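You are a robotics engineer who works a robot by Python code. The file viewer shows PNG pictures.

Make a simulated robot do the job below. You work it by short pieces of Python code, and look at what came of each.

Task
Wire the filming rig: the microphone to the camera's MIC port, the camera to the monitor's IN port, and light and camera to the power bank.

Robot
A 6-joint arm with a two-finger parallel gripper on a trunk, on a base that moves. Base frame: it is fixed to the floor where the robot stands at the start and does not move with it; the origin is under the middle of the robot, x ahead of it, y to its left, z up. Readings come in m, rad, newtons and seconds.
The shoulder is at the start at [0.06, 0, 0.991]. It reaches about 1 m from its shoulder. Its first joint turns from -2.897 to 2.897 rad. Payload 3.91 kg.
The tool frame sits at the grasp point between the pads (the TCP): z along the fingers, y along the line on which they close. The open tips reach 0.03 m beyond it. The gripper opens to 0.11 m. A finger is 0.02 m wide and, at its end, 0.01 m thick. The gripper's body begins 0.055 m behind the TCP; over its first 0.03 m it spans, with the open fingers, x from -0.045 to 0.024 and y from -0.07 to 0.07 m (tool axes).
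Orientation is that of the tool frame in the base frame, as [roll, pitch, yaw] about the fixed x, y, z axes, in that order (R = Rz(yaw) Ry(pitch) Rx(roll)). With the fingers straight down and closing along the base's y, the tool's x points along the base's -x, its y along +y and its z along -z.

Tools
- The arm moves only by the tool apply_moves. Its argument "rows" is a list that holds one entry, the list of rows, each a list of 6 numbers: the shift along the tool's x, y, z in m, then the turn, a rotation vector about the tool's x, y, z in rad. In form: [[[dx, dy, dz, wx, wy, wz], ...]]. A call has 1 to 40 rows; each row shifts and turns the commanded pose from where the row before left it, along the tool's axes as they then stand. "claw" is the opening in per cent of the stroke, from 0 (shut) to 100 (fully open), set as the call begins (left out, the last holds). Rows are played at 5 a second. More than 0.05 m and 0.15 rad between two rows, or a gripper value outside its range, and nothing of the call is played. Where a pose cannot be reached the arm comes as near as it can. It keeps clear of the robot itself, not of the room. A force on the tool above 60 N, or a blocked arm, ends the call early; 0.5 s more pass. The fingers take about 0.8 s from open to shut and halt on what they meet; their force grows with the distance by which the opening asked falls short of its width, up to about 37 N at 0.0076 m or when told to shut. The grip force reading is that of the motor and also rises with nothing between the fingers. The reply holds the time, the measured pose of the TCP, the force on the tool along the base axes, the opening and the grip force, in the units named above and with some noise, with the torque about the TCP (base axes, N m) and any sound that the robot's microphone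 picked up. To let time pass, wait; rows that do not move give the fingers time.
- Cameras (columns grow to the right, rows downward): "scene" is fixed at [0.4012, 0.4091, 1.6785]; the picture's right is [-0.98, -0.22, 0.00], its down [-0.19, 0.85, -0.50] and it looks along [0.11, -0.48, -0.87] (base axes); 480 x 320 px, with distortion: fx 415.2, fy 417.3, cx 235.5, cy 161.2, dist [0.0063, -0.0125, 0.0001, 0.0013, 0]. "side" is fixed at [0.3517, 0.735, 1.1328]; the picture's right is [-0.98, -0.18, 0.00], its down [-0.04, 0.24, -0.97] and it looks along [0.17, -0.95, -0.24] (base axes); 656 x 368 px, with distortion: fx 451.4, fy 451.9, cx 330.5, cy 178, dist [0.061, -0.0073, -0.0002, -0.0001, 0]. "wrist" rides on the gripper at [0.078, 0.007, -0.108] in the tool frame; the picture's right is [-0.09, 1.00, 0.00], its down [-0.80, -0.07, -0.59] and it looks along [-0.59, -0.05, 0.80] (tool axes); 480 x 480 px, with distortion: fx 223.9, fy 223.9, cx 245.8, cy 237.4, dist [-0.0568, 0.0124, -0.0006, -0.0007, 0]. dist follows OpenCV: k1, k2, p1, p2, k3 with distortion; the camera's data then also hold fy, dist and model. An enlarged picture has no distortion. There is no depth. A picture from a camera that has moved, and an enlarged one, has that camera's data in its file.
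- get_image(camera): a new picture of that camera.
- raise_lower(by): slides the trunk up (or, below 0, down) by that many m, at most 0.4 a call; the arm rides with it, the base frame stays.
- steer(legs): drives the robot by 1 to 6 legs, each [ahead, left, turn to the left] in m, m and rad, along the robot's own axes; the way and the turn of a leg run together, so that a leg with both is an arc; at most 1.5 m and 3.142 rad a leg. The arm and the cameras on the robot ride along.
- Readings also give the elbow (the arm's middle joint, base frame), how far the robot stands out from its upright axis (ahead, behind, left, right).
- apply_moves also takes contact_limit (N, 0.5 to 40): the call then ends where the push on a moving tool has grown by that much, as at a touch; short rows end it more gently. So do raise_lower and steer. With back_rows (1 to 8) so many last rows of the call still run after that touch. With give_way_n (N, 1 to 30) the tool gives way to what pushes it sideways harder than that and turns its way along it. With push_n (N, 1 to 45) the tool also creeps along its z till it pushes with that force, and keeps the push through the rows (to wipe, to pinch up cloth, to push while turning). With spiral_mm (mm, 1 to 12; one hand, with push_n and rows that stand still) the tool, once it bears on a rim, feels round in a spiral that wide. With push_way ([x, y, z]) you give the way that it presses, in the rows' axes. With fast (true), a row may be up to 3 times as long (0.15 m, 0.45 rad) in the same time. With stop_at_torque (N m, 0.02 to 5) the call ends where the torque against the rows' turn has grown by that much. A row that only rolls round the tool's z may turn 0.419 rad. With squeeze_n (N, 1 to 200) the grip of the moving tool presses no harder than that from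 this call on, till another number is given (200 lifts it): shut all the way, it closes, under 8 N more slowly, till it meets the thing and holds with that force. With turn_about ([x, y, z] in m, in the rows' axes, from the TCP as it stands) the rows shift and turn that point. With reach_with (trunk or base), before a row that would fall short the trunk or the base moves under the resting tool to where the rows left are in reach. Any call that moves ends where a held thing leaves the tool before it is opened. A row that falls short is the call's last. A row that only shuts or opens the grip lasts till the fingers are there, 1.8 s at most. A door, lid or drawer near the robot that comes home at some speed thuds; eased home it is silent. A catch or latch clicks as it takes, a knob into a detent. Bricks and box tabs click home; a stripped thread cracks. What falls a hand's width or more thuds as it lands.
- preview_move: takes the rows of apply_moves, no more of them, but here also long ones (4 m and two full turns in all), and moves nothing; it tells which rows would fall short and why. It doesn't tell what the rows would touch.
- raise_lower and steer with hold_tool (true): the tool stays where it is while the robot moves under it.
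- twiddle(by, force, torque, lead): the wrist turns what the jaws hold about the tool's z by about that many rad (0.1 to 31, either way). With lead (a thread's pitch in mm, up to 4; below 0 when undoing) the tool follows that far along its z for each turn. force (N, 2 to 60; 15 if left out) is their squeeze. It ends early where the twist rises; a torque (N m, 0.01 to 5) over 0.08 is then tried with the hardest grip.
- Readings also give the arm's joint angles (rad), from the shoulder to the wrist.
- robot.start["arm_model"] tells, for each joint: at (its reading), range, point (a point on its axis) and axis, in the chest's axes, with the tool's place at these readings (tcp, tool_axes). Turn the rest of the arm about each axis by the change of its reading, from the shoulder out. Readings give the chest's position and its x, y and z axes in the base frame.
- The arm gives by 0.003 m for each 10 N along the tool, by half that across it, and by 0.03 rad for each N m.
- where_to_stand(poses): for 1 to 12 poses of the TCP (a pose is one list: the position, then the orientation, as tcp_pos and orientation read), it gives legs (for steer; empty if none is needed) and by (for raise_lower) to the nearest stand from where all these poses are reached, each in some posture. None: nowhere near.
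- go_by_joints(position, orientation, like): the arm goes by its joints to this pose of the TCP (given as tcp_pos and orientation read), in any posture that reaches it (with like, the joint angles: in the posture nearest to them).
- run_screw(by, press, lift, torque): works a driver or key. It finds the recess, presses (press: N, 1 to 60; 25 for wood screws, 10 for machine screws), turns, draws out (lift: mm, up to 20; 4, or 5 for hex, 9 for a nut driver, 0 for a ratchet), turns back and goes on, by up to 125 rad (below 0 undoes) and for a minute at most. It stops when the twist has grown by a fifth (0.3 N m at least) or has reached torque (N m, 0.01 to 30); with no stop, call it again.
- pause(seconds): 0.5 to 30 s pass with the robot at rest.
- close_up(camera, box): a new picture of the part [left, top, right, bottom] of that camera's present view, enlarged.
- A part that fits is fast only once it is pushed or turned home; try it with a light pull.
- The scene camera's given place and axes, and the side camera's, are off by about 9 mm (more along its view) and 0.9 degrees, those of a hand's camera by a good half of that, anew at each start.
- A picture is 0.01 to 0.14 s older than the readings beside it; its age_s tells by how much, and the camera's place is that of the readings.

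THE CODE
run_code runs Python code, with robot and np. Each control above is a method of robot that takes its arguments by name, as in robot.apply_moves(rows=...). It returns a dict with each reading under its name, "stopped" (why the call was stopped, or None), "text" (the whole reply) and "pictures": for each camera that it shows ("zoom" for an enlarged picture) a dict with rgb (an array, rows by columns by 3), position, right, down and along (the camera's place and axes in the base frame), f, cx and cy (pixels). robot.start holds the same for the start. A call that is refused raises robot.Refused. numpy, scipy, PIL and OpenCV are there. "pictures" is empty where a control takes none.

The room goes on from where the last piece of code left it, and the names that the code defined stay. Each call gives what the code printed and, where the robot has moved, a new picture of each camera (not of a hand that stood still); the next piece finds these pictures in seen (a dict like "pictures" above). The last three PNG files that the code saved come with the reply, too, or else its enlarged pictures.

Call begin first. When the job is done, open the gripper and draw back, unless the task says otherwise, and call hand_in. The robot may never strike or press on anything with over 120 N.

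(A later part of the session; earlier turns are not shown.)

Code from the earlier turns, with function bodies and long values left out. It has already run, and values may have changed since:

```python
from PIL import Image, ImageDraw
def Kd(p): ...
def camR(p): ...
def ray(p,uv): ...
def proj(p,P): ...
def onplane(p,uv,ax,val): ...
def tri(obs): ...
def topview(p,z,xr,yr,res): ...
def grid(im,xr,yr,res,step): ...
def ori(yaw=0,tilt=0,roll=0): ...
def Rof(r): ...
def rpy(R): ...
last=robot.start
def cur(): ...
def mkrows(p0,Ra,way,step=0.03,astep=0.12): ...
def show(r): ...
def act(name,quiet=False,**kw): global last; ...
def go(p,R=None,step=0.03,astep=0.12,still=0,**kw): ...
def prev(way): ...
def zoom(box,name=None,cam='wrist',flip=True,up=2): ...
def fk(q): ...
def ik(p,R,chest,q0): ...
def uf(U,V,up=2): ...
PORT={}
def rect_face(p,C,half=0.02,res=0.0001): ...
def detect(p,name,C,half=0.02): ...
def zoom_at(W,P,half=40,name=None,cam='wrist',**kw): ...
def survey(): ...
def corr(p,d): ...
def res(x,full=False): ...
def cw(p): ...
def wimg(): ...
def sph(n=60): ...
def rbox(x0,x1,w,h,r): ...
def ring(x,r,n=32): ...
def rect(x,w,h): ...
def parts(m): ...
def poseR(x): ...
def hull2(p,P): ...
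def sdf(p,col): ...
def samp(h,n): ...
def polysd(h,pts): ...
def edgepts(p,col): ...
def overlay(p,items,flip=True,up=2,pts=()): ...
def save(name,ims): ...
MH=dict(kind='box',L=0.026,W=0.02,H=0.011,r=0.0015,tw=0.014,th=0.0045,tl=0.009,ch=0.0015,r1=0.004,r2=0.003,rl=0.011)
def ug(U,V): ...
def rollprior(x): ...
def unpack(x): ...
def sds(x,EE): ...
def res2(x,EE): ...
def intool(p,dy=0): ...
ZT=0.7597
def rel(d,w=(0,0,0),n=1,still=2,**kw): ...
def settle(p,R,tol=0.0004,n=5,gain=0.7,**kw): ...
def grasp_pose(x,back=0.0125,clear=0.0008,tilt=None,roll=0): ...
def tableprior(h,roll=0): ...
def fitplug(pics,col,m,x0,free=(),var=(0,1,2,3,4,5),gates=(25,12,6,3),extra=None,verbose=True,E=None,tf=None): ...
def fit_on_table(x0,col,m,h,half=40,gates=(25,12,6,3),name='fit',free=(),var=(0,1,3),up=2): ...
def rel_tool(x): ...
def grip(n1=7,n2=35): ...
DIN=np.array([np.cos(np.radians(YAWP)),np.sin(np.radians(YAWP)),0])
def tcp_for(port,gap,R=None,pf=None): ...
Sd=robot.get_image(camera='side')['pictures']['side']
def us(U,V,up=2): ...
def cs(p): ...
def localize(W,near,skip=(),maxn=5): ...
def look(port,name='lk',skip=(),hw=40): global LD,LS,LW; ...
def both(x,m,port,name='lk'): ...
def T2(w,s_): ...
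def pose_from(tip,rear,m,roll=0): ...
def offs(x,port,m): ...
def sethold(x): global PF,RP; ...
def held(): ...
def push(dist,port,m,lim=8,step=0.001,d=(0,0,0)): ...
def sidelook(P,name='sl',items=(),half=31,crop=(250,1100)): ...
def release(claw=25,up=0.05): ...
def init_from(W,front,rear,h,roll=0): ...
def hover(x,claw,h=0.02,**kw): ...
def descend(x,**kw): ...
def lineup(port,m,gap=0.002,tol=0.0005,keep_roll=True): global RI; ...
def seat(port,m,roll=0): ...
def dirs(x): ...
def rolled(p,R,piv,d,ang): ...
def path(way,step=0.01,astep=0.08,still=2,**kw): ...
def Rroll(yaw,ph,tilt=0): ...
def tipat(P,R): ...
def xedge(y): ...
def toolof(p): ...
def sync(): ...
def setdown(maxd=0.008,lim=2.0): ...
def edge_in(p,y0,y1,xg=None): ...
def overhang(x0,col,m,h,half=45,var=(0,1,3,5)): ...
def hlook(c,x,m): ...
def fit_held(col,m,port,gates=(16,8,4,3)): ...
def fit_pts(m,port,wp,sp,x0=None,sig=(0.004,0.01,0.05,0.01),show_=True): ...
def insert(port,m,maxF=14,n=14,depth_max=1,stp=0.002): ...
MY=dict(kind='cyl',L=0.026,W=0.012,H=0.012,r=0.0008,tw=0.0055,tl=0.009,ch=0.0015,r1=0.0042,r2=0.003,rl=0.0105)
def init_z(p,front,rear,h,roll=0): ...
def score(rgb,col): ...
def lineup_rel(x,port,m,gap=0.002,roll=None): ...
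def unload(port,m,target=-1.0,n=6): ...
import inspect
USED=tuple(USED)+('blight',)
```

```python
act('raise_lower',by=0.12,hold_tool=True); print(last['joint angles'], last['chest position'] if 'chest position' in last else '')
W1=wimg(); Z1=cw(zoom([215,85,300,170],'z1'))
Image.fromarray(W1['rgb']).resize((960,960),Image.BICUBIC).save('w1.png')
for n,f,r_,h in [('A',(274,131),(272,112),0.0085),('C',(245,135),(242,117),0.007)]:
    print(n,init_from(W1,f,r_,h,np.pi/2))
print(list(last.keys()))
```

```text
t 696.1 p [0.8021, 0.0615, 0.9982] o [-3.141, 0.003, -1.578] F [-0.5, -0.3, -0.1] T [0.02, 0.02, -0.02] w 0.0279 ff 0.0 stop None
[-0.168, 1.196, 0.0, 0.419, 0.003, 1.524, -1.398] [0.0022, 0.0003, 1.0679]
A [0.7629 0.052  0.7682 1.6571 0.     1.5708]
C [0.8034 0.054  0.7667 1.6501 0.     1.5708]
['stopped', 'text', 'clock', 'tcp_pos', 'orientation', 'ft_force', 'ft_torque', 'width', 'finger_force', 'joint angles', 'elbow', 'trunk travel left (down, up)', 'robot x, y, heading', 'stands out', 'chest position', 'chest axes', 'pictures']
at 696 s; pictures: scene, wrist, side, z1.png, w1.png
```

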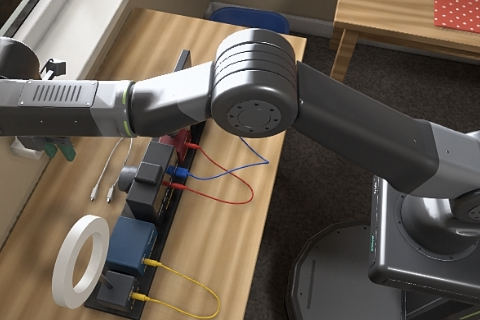

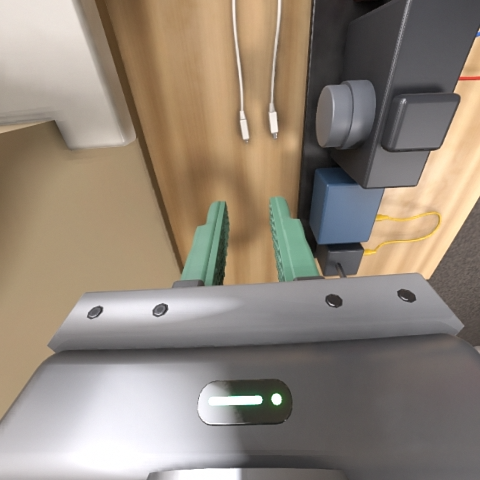

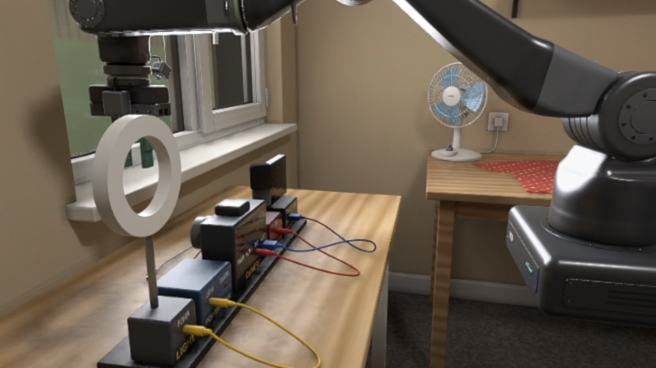

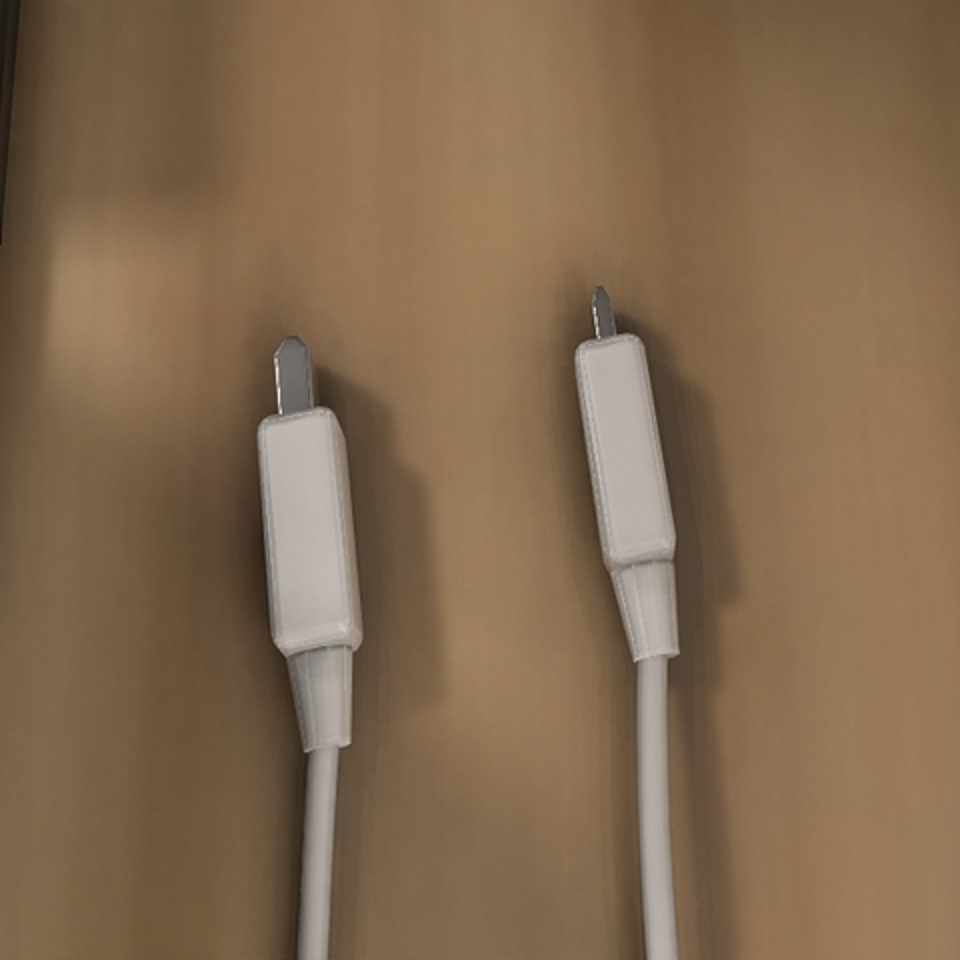

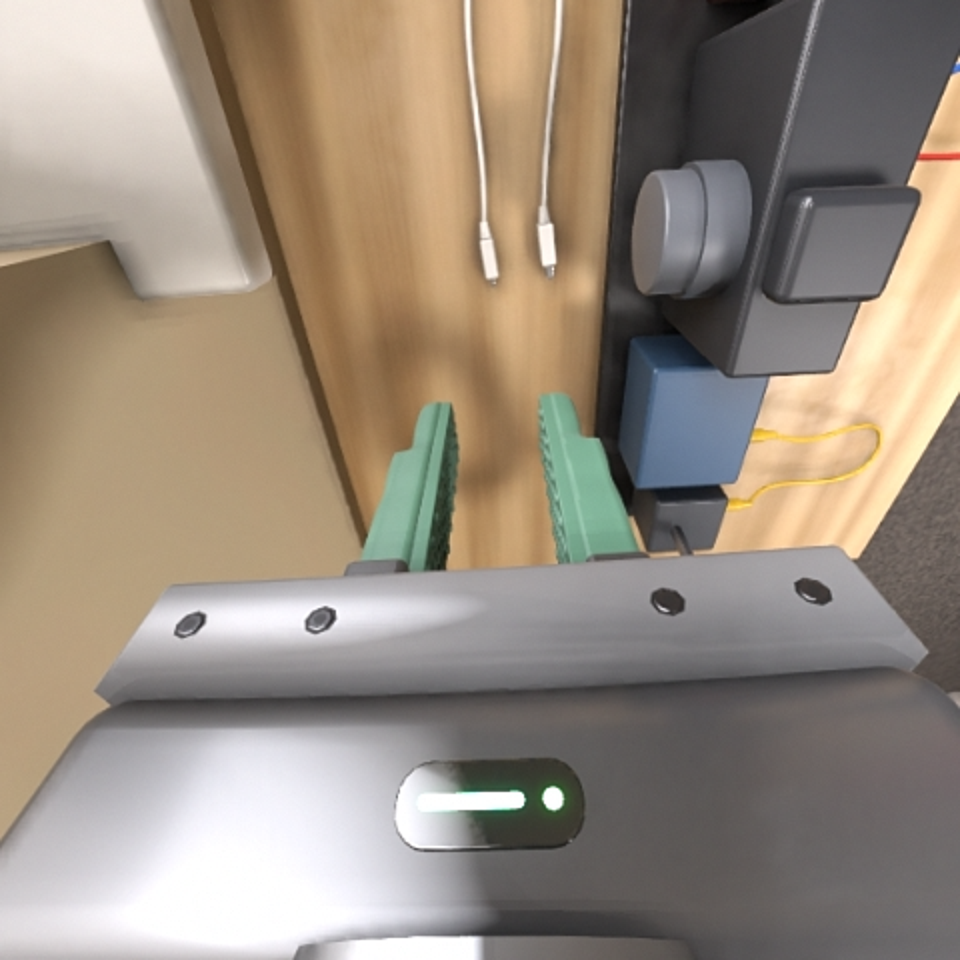

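```python
MA=dict(MH,L=0.026,W=0.017,H=0.009,tw=0.012,th=0.0045,tl=0.010,r1=0.0038,r2=0.0026,rl=0.010)
MC=dict(MH,L=0.024,W=0.013,H=0.007,tw=0.0083,th=0.0025,tl=0.007,r1=0.0035,r2=0.0026,rl=0.010)
xa=init_z(Z1,(296,412),(315,640),0.016,np.pi/2); xa[2]=ZT+0.0085
xc=init_z(Z1,(608,338),(640,555),0.013,np.pi/2); xc[2]=ZT+0.0065
xa,ma=fitplug([Z1],'white',MA,xa,var=(0,1,3),free=('L','H'),gates=(10,6,3))
xc,mc=fitplug([Z1],'white',MC,xc,var=(0,1,3),free=('L','H'),gates=(10,6,3))
save('fit',[overlay(Z1,[(xa,ma),(xc,mc)])])
print(Z1['rgb'][480-270,480-152],Z1['rgb'][480-270,480-240])
S=cs(Sd); 
# lens front top, hump corners by wrist + side
print('lens top front',tri([(cw(W1),(671/2,235/2)),(S,(197,217))]))
for h in (0.86,0.87,0.88,0.9): print(h,onplane(cw(W1),(671/2,235/2),2,h),onplane(cw(W1),(735/2,373/2),2,h))
print('plate back',onplane(cw(W1),(603/2,300/2),2,ZT+0.015))
```

```text
pos [0.7623 0.0533 0.7682] ypr [94.9  0.  90. ] n [185] med 0.37 {'L': 26.24, 'H': 9.14}
pos [0.8023 0.059  0.7662] ypr [94.4  0.  90. ] n [179] med 0.2 {'L': 27.11, 'H': 8.85}
[185 179 173] [155 126  92]
lens top front (array([0.7185, 0.0246, 0.8742]), array([0.0024, 0.0024]))
0.86 [0.7113 0.0258 0.86  ] [0.6636 0.1025 0.86  ]
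0.87 [0.7148 0.0241 0.87  ] [0.6691 0.0977 0.87  ]
0.88 [0.7183 0.0224 0.88  ] [0.6746 0.0928 0.88  ]
0.9 [0.7253 0.019  0.9   ] [0.6855 0.083  0.9   ]
plate back [0.725  0.0793 0.7747]
at 696 s; pictures: fit.png
```

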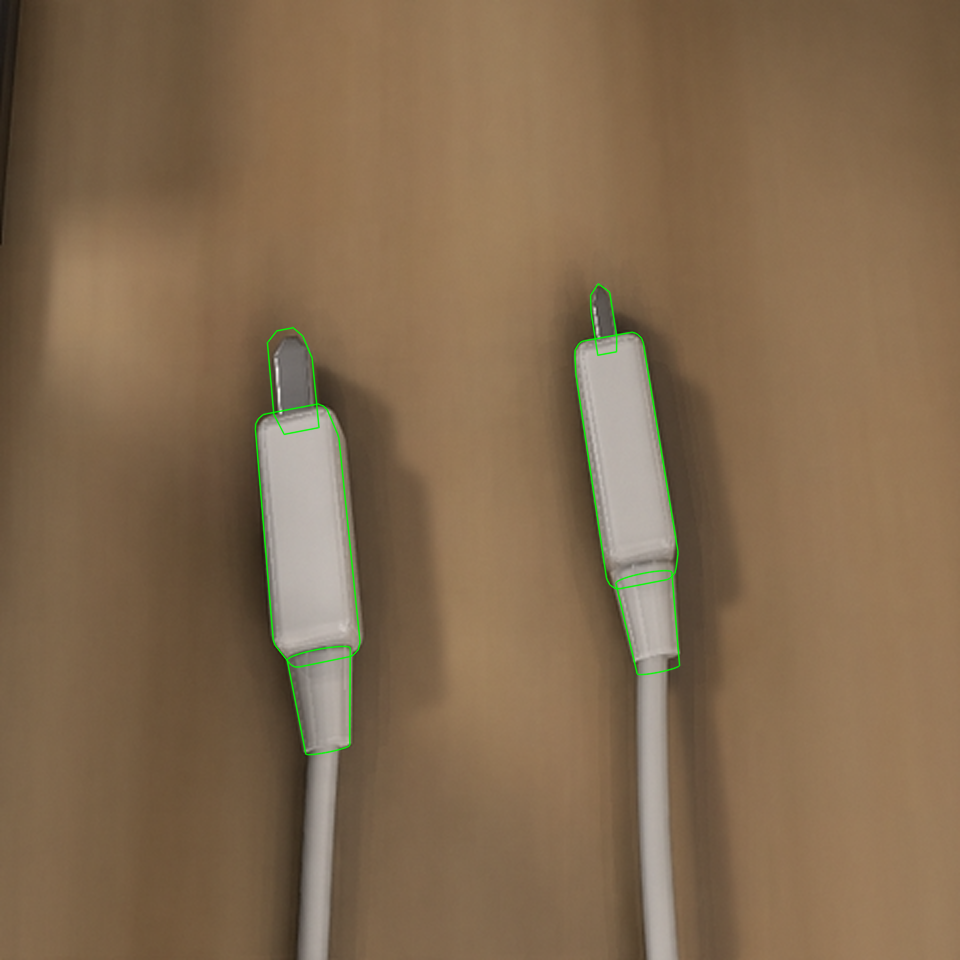

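```python
MA=dict(MA,tl=0.009,tw=0.012,th=0.0042); MC=dict(MC,L=0.026,W=0.014,H=0.008,tl=0.007)
xc[2]=ZT+0.007
act('raise_lower',by=-0.06,hold_tool=True)
pg,Rg=grasp_pose(xc,back=0.0135,clear=0.003,tilt=0)
go(pg+[0,0,0.11],Rg,claw=20,step=0.02)
go(pg+[0,0,0.025],Rg,step=0.01,still=3,contact_limit=5)
xc,mc,p=fit_on_table(xc,'white',MC,0.007,half=45,free=('L','H','W'),gates=(20,10,6,3))
```

```text
t 697.7 p [0.8018, 0.0598, 1.0] o [-3.14, 0.003, -1.578] F [-0.3, 0.8, 0.3] T [-0.01, 0.02, 0.02] w 0.0279 ff 0.0 stop None
t 699.1 p [0.8051, 0.0466, 0.9014] o [-3.141, 0.003, -1.495] F [0.2, -0.1, 0.9] T [0.01, 0.0, 0.03] w 0.0214 ff 0.1 stop None
t 703.1 p [0.8015, 0.0441, 0.8179] o [-3.14, -0.007, -1.494] F [-0.5, 0.3, 0.5] T [0.01, -0.05, -0.03] w 0.0214 ff 0.0 stop None
pos [0.8025 0.0599 0.7667] ypr [94.7  0.  90. ] n [274] med 0.57 {'L': 27.91, 'H': 8.55, 'W': 3.69}
at 703 s; pictures: scene, wrist, side, fit.png
```

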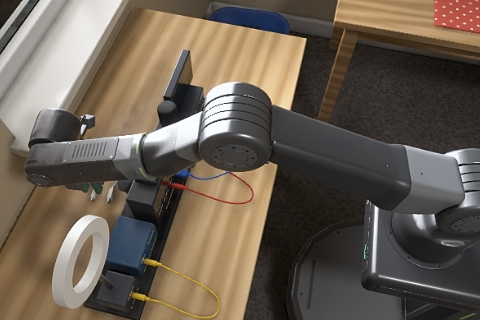

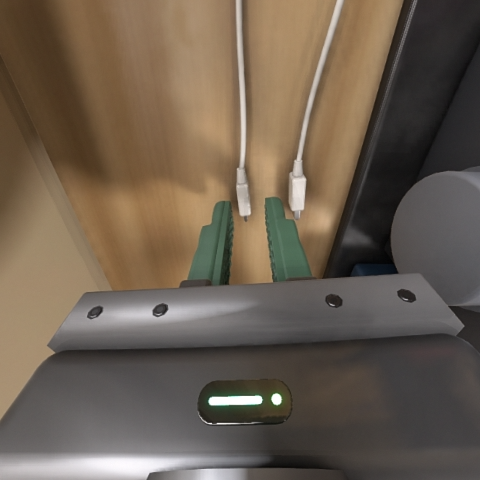

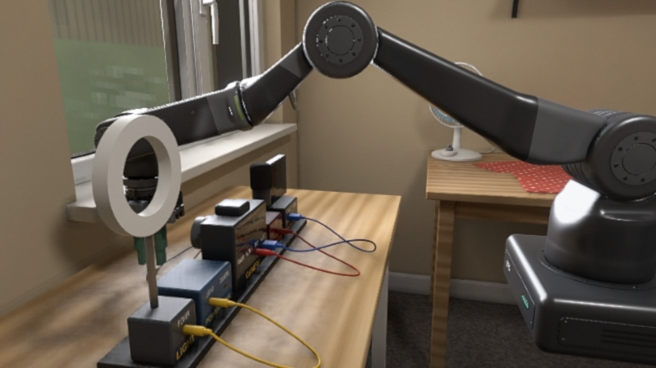

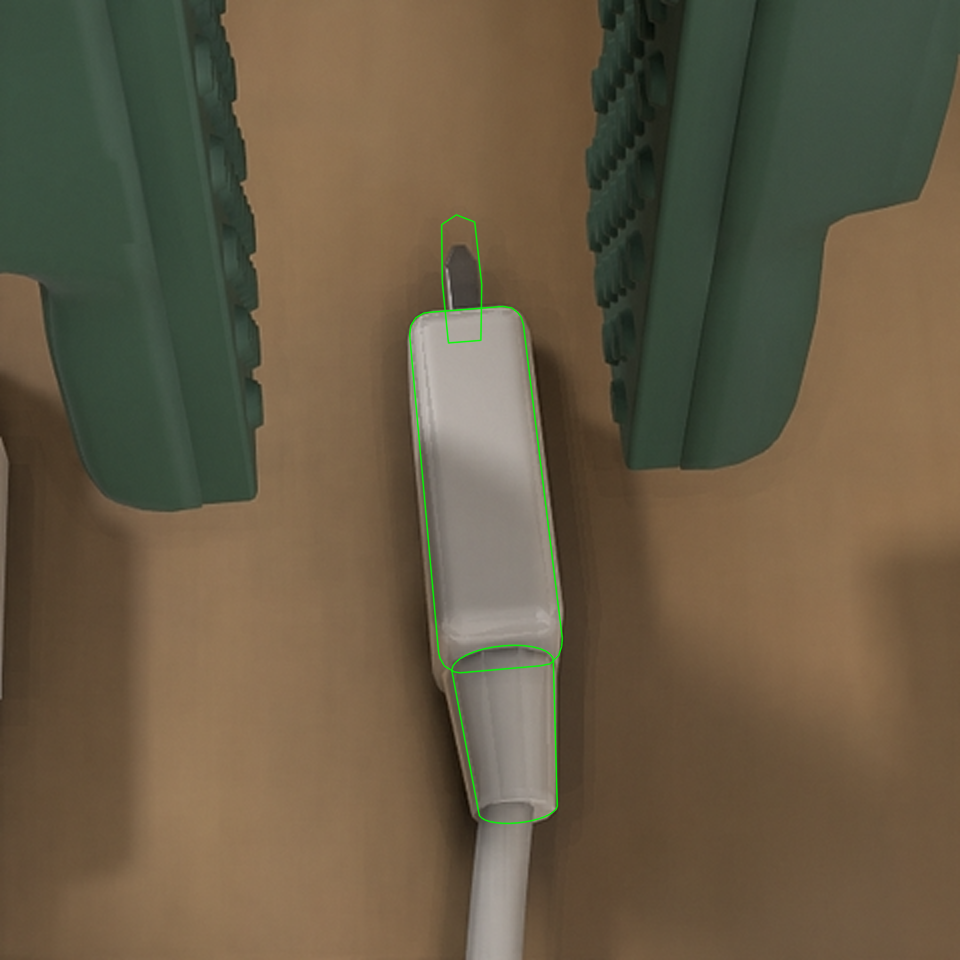

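```python
W=wimg(); ZA=cw(zoom_at(cw(W),xa[:3]-[0,0.012,0],40))
save('za',[overlay(ZA,[(xa,MA)])])
xc=np.r_[0.8025,0.0588,ZT+0.007,np.radians(94.7),0,np.pi/2]
if descend(xc,back=0.0135,clear=0.003,tilt=0):
    grip()
    rel([0,0,0.03],n=4,contact_limit=8)
```

```text
t 705.3 p [0.8049, 0.045, 0.7954] o [3.138, 0.004, -1.485] F [-0.3, -0.2, -0.8] T [-0.03, -0.01, -0.01] w 0.0214 ff 0.1 stop None
settled 1 err mm [-0.1 -0.   0.5] deg [0.21 0.22 0.22]
t 706.2 p [0.8035, 0.0453, 0.7934] o [3.138, 0.004, -1.485] F [-0.3, 0.3, 0.5] T [0.01, 0.0, -0.02] w 0.0214 ff 0.0 stop None
t 708.2 p [0.804, 0.0456, 0.7936] o [3.14, 0.004, -1.485] F [1.6, -0.2, -0.1] T [0.01, 0.0, 0.02] w 0.0079 ff 20.8 stop None
t 708.9 p [0.804, 0.0456, 0.7936] o [3.14, 0.004, -1.485] F [-0.5, 0.2, -0.5] T [-0.01, -0.01, 0.0] w 0.0079 ff 20.6 stop None
t 710.7 p [0.803, 0.0466, 0.8231] o [3.14, 0.004, -1.485] F [-0.2, -0.3, 0.4] T [-0.01, 0.01, 0.0] w 0.0079 ff 21.1 stop None
at 711 s; pictures: scene, wrist, side, za.png
```

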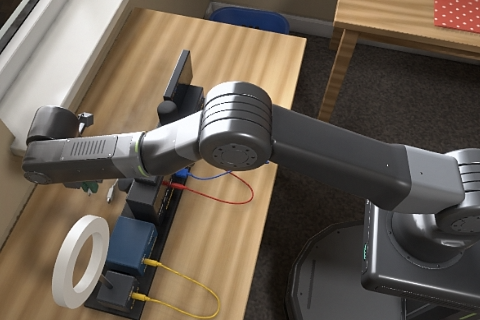

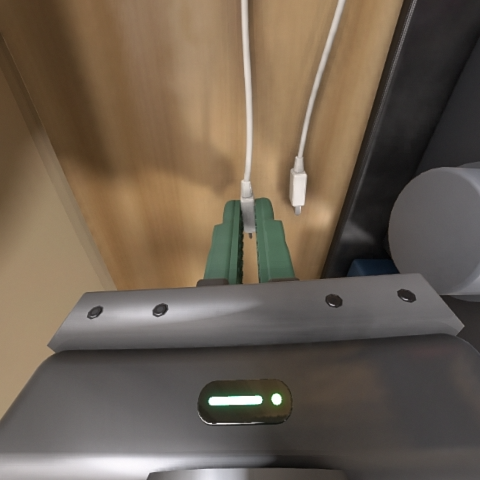

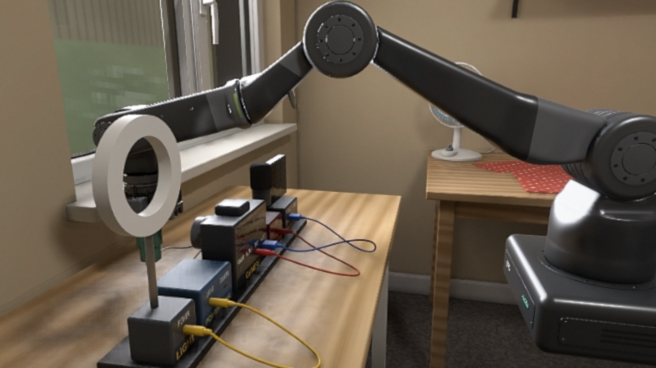

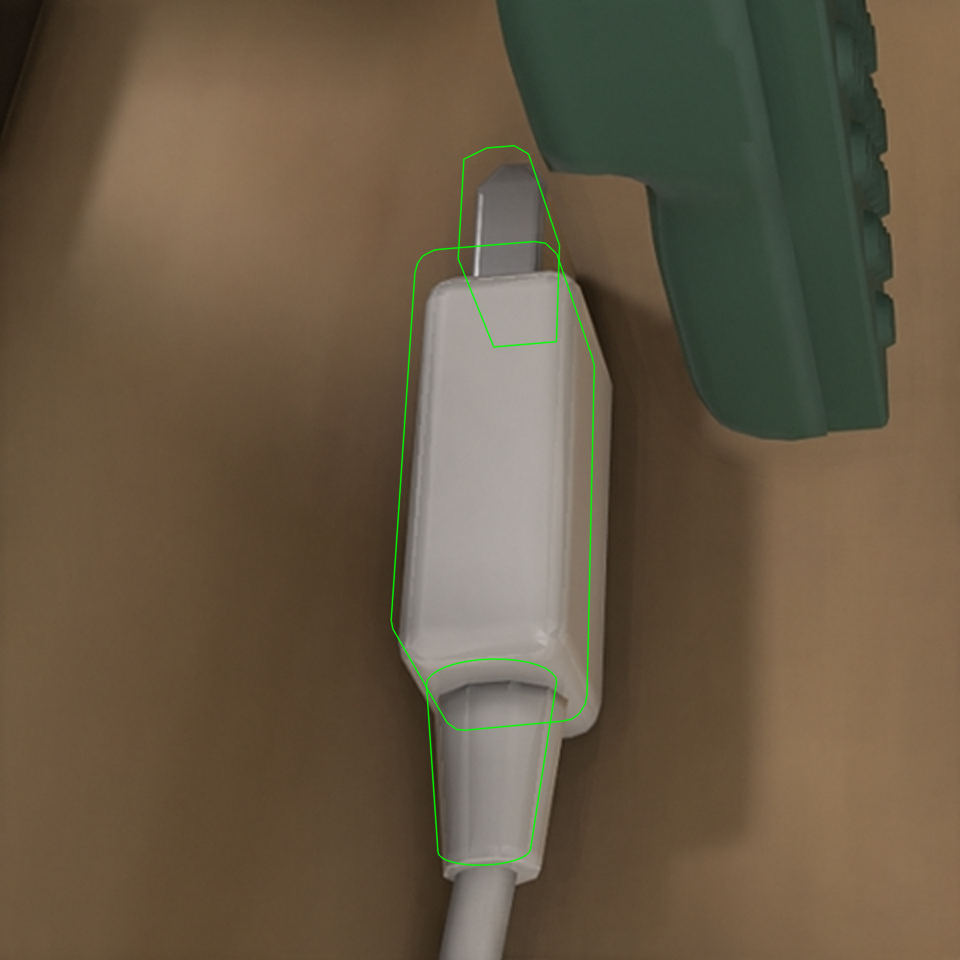

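```python
act('raise_lower',by=0.11,contact_limit=8)
z=zoom([130,130,330,300],'zs','side')
```

```text
t 718.1 p [0.8035, 0.0456, 0.9333] o [3.14, 0.004, -1.485] F [-0.8, -0.4, 0.5] T [0.0, 0.02, -0.05] w 0.0079 ff 20.0 stop None
at 718 s; pictures: scene, wrist, side, zs.png
```

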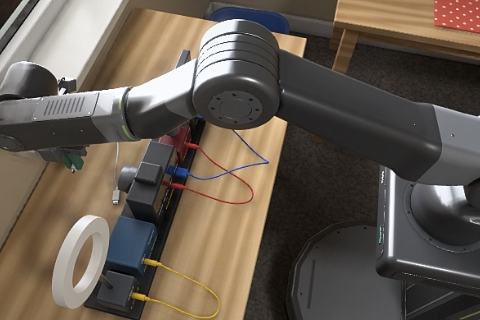

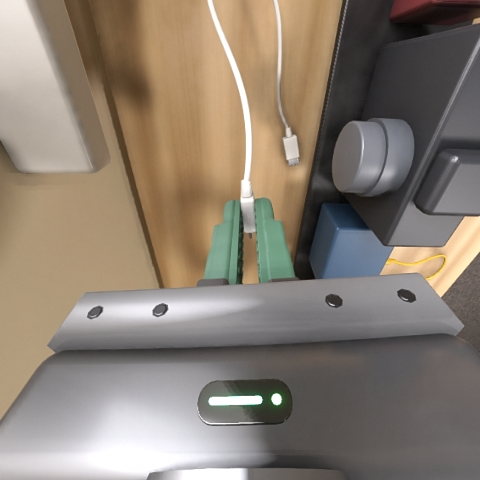

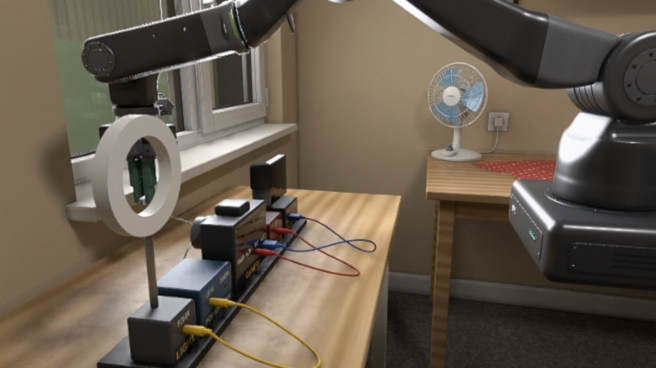

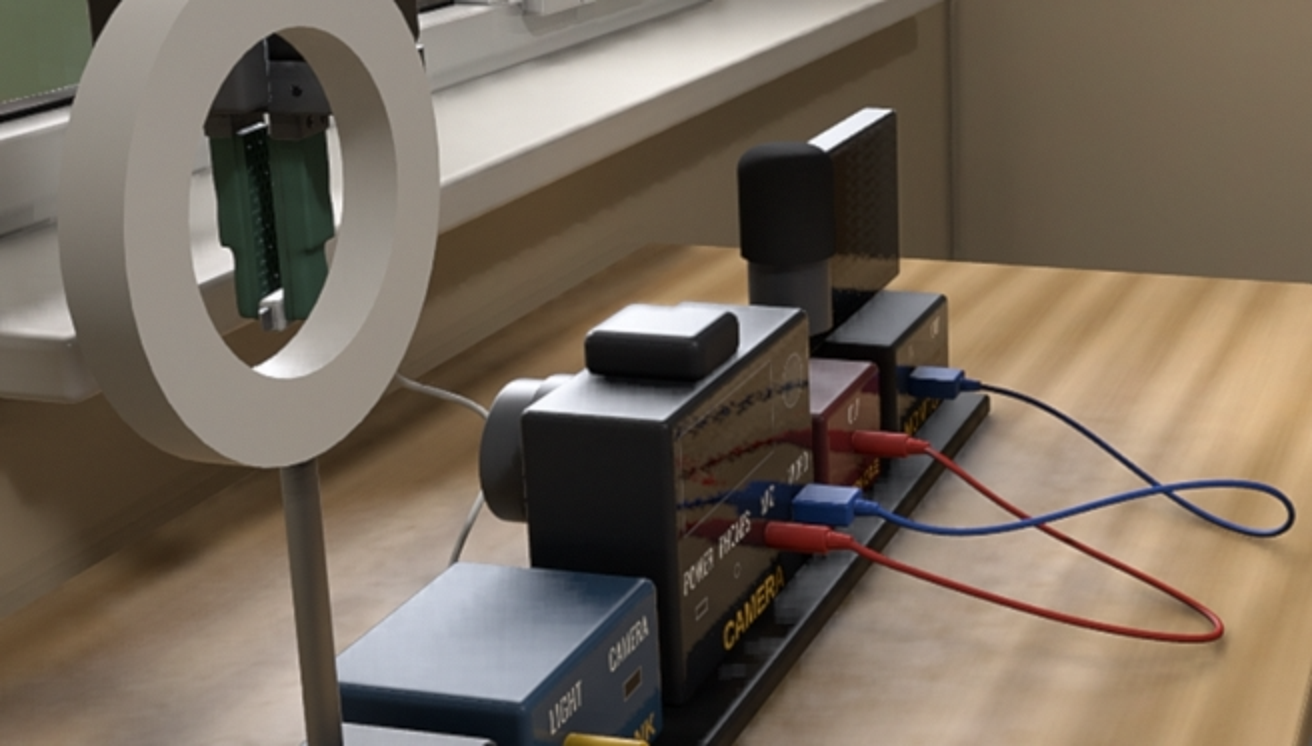

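```python
p0,Ra=cur()
prev([([0.79,0.045,1.05],Ra),([0.77,0.045,1.18],Ra)])
path([([0.795,0.045,1.03],Ra)],step=0.008)
z=zoom([110,90,330,300],'zs','side')
path([([0.775,0.045,1.15],Ra)],step=0.008,still=4)
z=zoom([110,60,330,300],'zs2','side'); print(last['joint angles'])
```

```text
every row is in reach
t 721.3 p [0.7952, 0.0446, 1.0303] o [3.14, 0.004, -1.485] F [0.2, -0.5, -0.1] T [0.01, -0.01, -0.05] w 0.0079 ff 20.6 stop None
t 725.4 p [0.7748, 0.0459, 1.1512] o [3.14, 0.004, -1.485] F [-0.2, 0.3, 0.5] T [-0.01, 0.03, 0.0] w 0.0079 ff 20.4 stop None
[-0.155, 1.044, 0.0, 0.443, 0.003, 1.653, -1.501]
at 725 s; pictures: scene, wrist, side, zs.png, zs2.png
```

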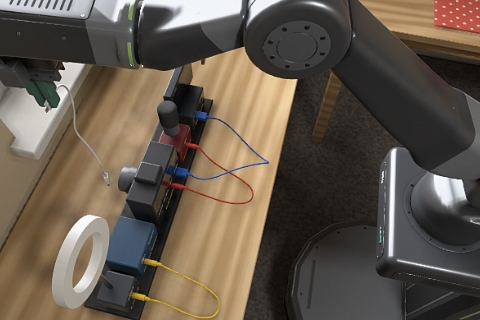

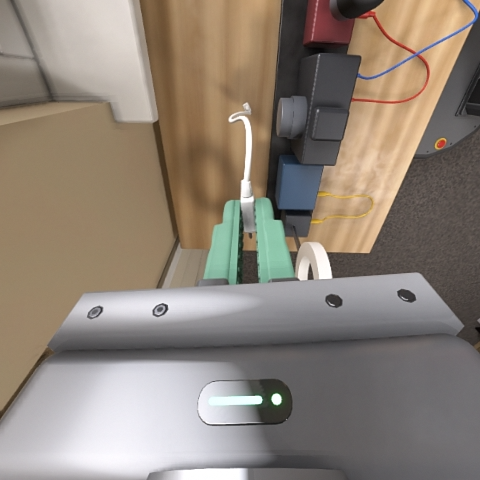

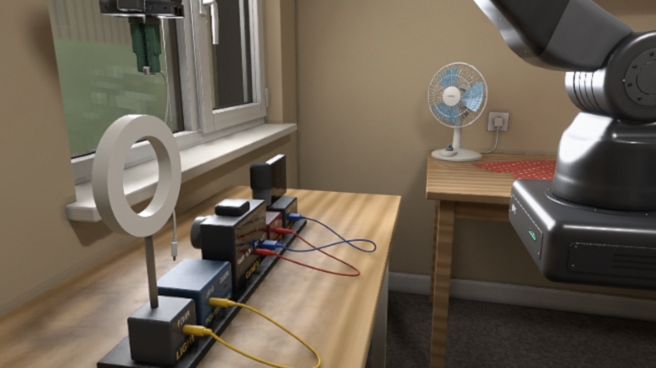

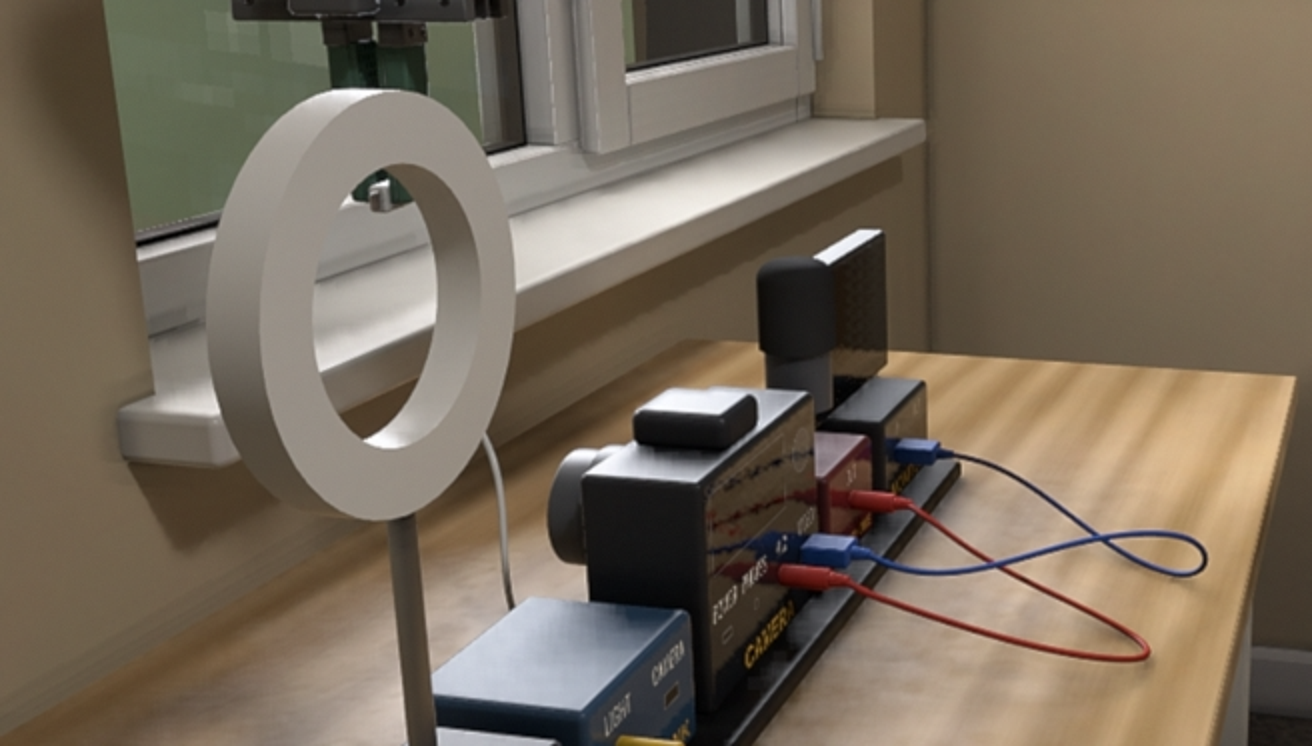

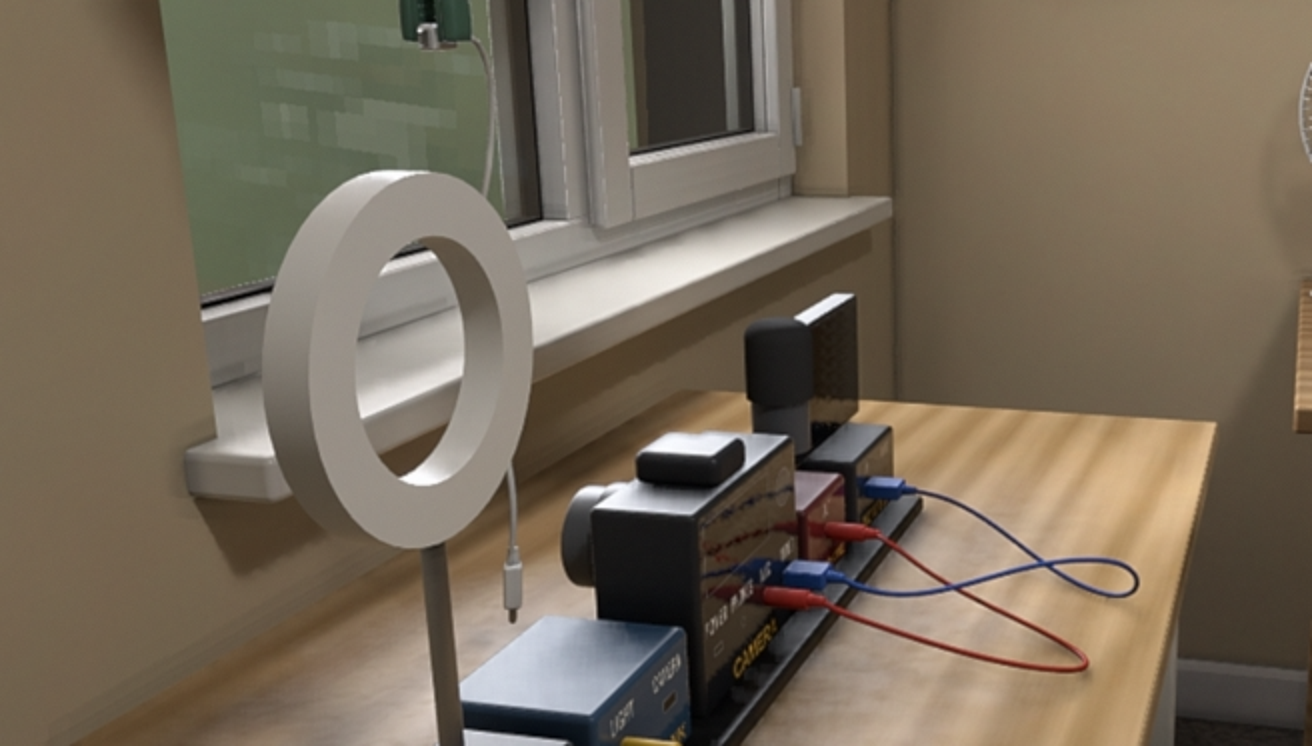

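```python
Rc=Rroll(94.7,-30)
prev([([0.775,0.06,1.34],Rc),([0.52,0.06,1.34],Rc),([0.47,-0.36,1.30],Rroll(88.5,-30))])
path([([0.775,0.06,1.34],Rc)],step=0.008,still=4)
z=zoom([110,0,400,260],'zs2','side'); print(last['joint angles'])
```

```text
every row is in reach
t 733.3 p [0.7738, 0.0628, 1.3386] o [-2.622, -0.002, -1.496] F [0.6, 0.2, -1.1] T [-0.04, 0.0, -0.01] w 0.0079 ff 20.7 stop None
[-0.195, 0.724, 0.0, 0.597, -0.063, 1.302, -1.452]
at 733 s; pictures: scene, wrist, side, zs2.png
```

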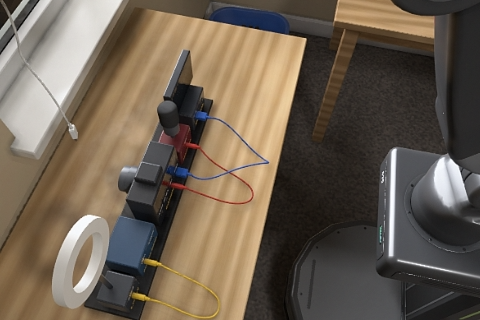

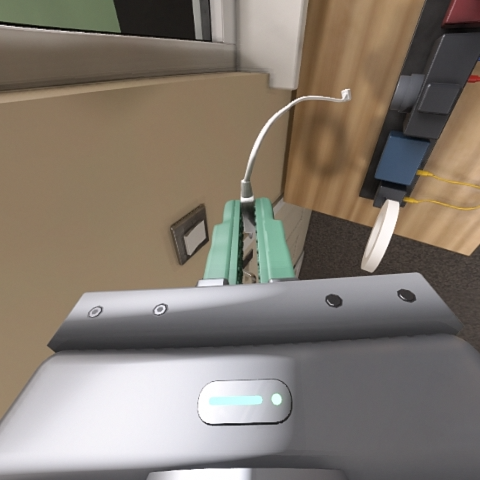

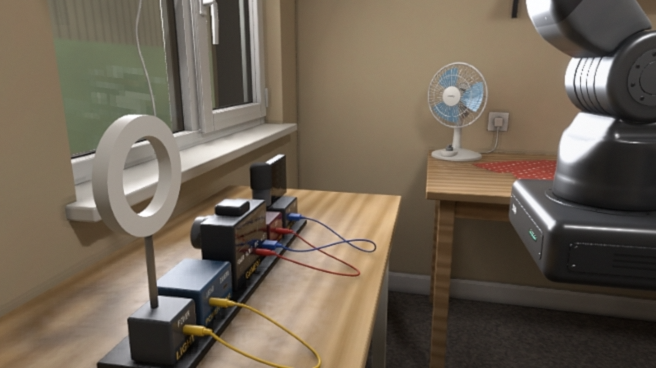

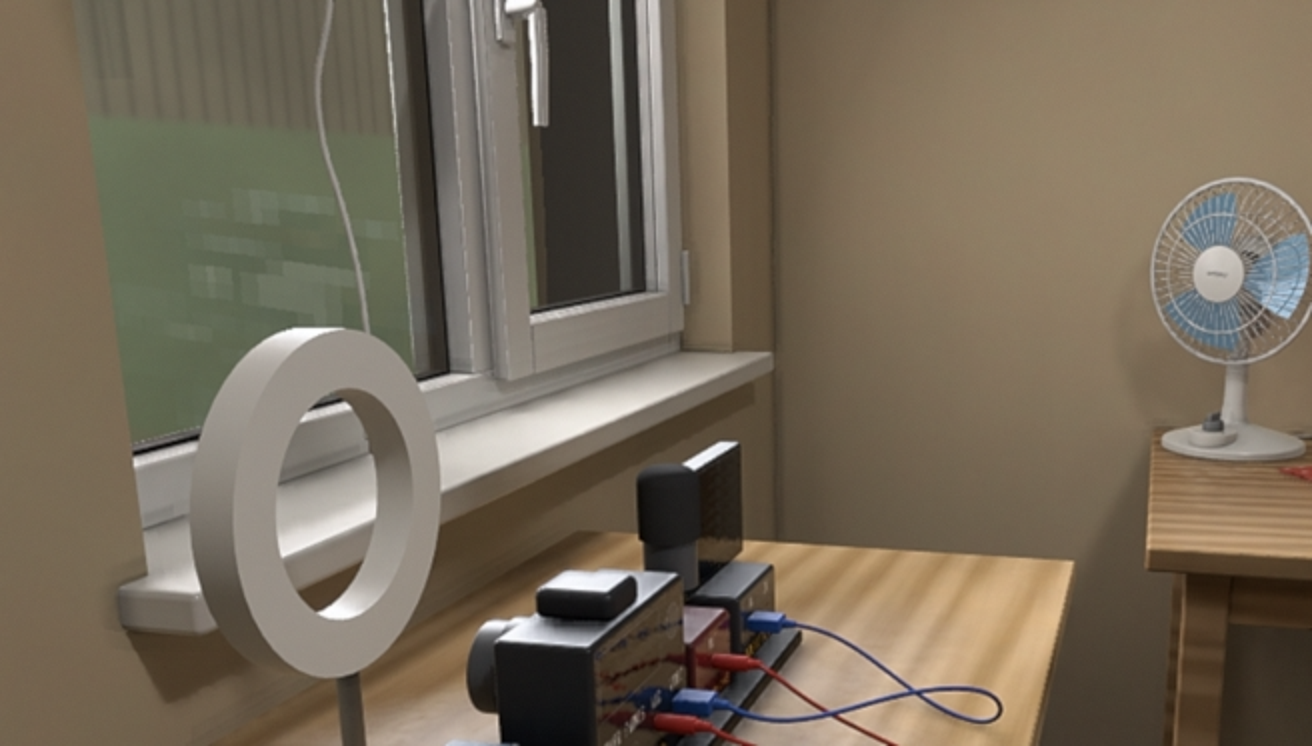

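```python
path([([0.52,0.06,1.34],Rc)],step=0.009,still=1)
path([([0.47,-0.34,1.28],Rroll(88.5,-30))],step=0.012,still=3)
act('raise_lower',by=-0.08,hold_tool=True)
print(last['joint angles'],last['chest position'])
for y in (-0.30,-0.35,-0.40):
    for ch in (0.80,0.9,1.0):
        p,R=tipat([0.415,y,ZT+0.01],Rroll(88.5,-60))
        q,e=ik(p,R,np.array([0,0,ch]),last['joint angles']); print(y,ch,q.round(2),round(e,4))
prev([tipat([0.415,-0.35,ZT+0.01],Rroll(88.5,-60))])
```

```text
t 741.9 p [0.5182, 0.0569, 1.3401] o [-2.621, -0.002, -1.485] F [0.2, 0.2, -1.0] T [-0.01, -0.01, 0.02] w 0.0079 ff 21.0 stop None
t 750.2 p [0.4703, -0.3381, 1.2767] o [-2.617, 0.003, -1.597] F [-0.2, -0.4, -0.1] T [-0.01, 0.0, 0.01] w 0.0079 ff 20.3 stop None
t 752.0 p [0.4708, -0.3387, 1.2782] o [-2.617, 0.003, -1.597] F [0.3, 0.3, -0.6] T [0.01, -0.03, 0.01] w 0.0079 ff 21.3 stop None
[0.693, 0.309, 0.0, 1.091, 0.328, 1.328, -2.248] [0.0003, -0.0005, 1.0399]
-0.3 0.8 [ 1.07  0.44  0.    1.85  1.45  0.86 -3.67] 0.0
-0.3 0.9 [ 1.12  0.73  0.    1.88  1.68  0.88 -4.09] 0.0
-0.3 1.0 [ 1.15  1.03  0.    1.84  1.85  0.95 -4.41] 0.0
-0.35 0.8 [ 1.12  0.51  0.    1.73  1.38  0.9  -3.62] 0.0
-0.35 0.9 [ 1.16  0.76  0.    1.76  1.58  0.9  -3.97] 0.0
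-0.35 1.0 [ 1.18  1.03  0.    1.71  1.73  0.93 -4.26] 0.0
-0.4 0.8 [ 1.17  0.58  0.    1.6   1.32  0.95 -3.56] 0.0
-0.4 0.9 [ 1.19  0.81  0.    1.62  1.48  0.93 -3.86] 0.0
-0.4 1.0 [ 1.21  1.05  0.    1.58  1.62  0.93 -4.11] 0.0
would fall short: row 3, 4, 5, 6 (row 3: joint 6 at its end (1 is at the shoulder); short by 0.012 m and 0.017 rad; another posture of the arm reaches the last pose; with reach_with the robot looks for a place from which the rows are in reach)
at 752 s; pictures: scene, wrist, side
```

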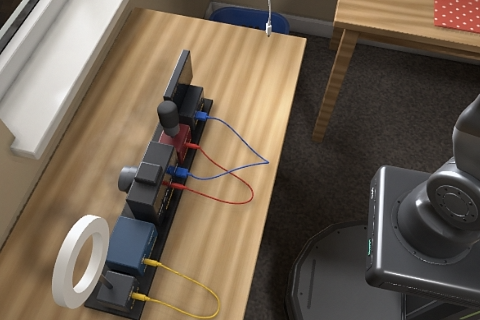

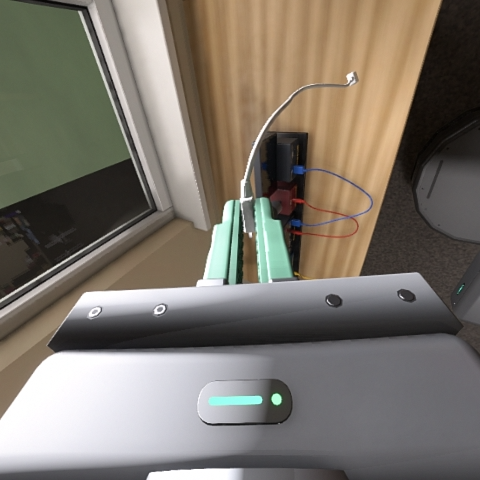

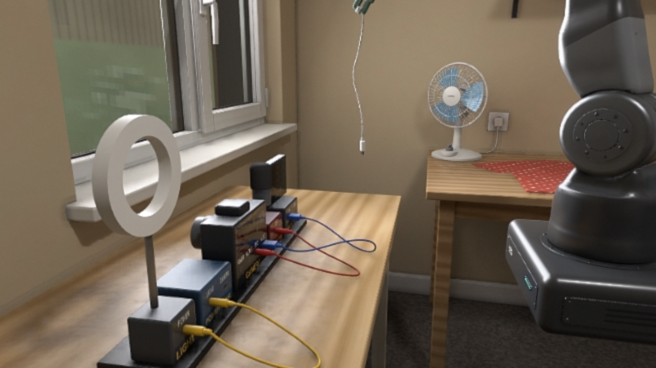

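```python
for yaw in (0,30,45):
  for ch in (0.80,0.9,1.0):
    p,R=tipat([0.53,-0.43,ZT+0.01],Rroll(yaw,-45))
    q,e=ik(p,R,np.array([0,0,ch]),last['joint angles']); print(yaw,ch,q.round(2),round(e,4))
R1=Rroll(30,-45)
prev([tipat([0.57,-0.44,1.22],R1),tipat([0.57,-0.44,1.14],R1),tipat([0.53,-0.43,ZT+0.01],R1)])
path([tipat([0.57,-0.44,1.22],R1)],step=0.006,astep=0.04,still=1)
path([tipat([0.57,-0.44,1.14],R1)],step=0.006,still=5)
z=zoom([130,0,310,120],'zc','scene')
```

```text
0 0.8 [ 0.45  0.74  0.    1.5  -1.05  0.82  0.26] 0.0
0 0.9 [ 0.48  0.89  0.    1.57 -1.28  0.72  0.56] 0.0
0 1.0 [ 0.56  1.05  0.    1.27  1.99 -0.71 -2.84] 0.0
30 0.8 [ 0.61  0.63  0.    1.71 -1.37  0.31  0.1 ] 0.0
30 0.9 [ 0.71  0.77  0.    1.47  2.11 -0.28 -3.45] 0.0
30 1.0 [ 0.63  0.98  0.    1.44  1.52 -0.29 -2.79] 0.0
45 0.8 [ 0.73  0.62  0.    1.74 -1.6   0.04  0.06] 0.0
45 0.9 [ 0.84  0.78  0.    1.59  2.8   0.03 -4.41] 0.0086
45 1.0 [ 0.62  0.98  0.    1.53  0.67 -0.19 -2.12] 0.0
every row is in reach
t 761.2 p [0.5573, -0.4214, 1.2419] o [-2.353, 0.004, -2.623] F [0.4, 0.0, 0.4] T [0.01, -0.04, 0.0] w 0.0079 ff 21.2 stop None
t 765.1 p [0.5601, -0.4224, 1.1608] o [-2.36, -0.003, -2.616] F [0.5, 0.4, -0.1] T [0.02, -0.02, -0.01] w 0.0079 ff 20.7 stop None
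at 765 s; pictures: scene, wrist, side, zc.png
```

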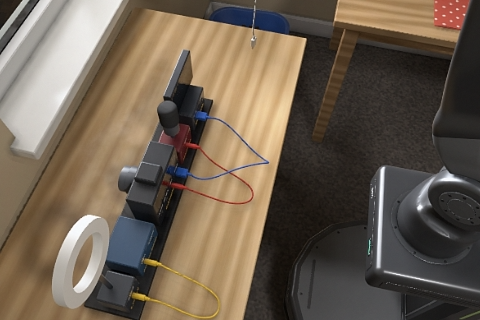

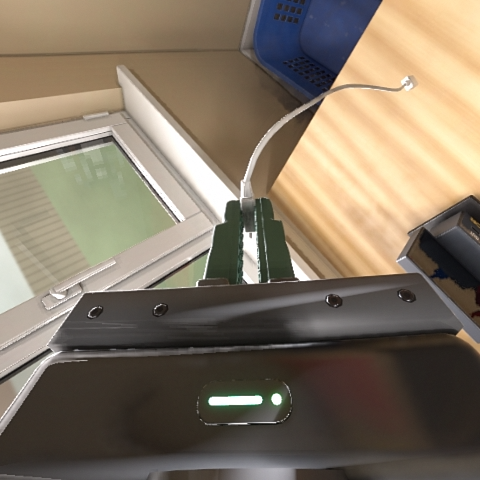

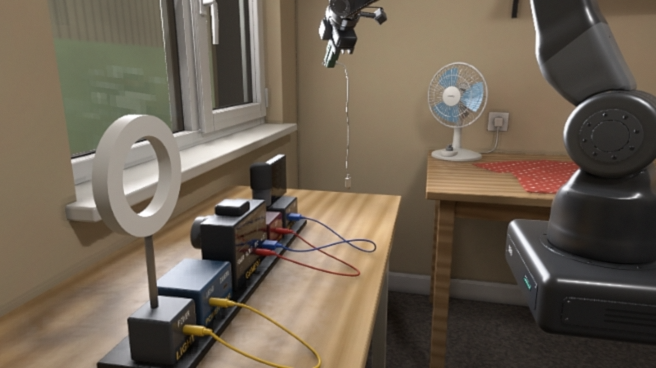

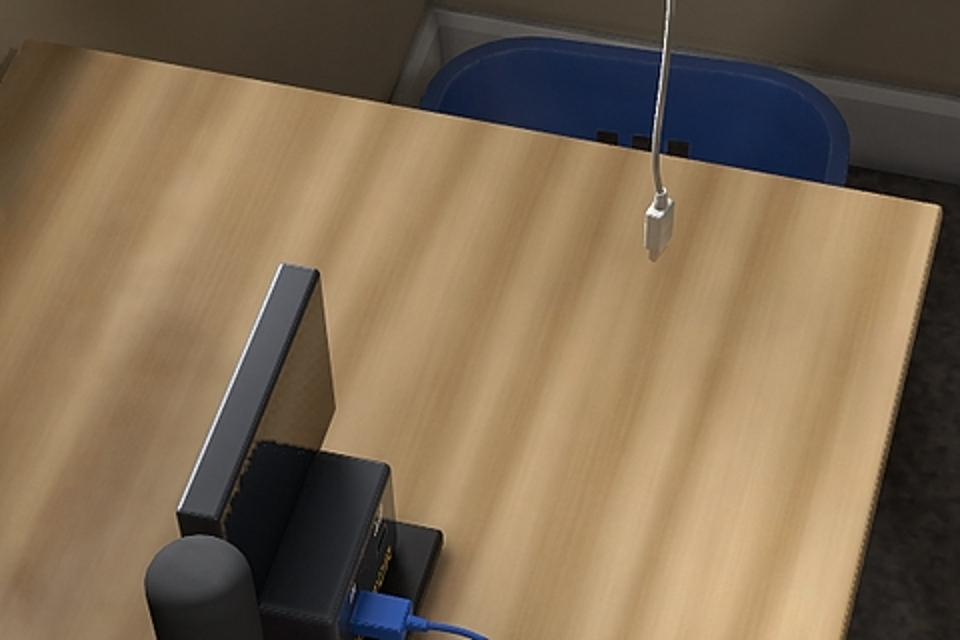

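```python
R1=Rroll(10,-45)
path([tipat([0.59,-0.43,1.14],R1)],step=0.004,astep=0.03,still=4)
act('raise_lower',by=-0.035,contact_limit=10)
z=zoom([190,10,310,90],'zc','scene')
act('raise_lower',by=-0.06,contact_limit=10)
z=zoom([190,10,310,90],'zc2','scene'); print(last['joint angles'],last['chest position'])
```

```text
t 768.4 p [0.5865, -0.4082, 1.1596] o [-2.351, 0.002, -2.969] F [0.5, 0.1, 0.0] T [0.0, -0.05, -0.02] w 0.0079 ff 21.0 stop None
t 771.4 p [0.5883, -0.4093, 1.1259] o [-2.351, 0.002, -2.967] F [1.0, -0.5, -0.5] T [0.02, -0.01, -0.04] w 0.0079 ff 20.7 stop None
t 775.9 p [0.5861, -0.4091, 1.0651] o [-2.351, 0.002, -2.967] F [-0.9, 1.0, -0.4] T [0.01, 0.0, 0.01] w 0.0079 ff 20.6 stop None
[0.408, 0.648, 0.0, 1.222, -0.815, 0.948, -0.195] [0.0018, -0.0008, 0.9464]
at 776 s; pictures: scene, wrist, side, zc.png, zc2.png
```

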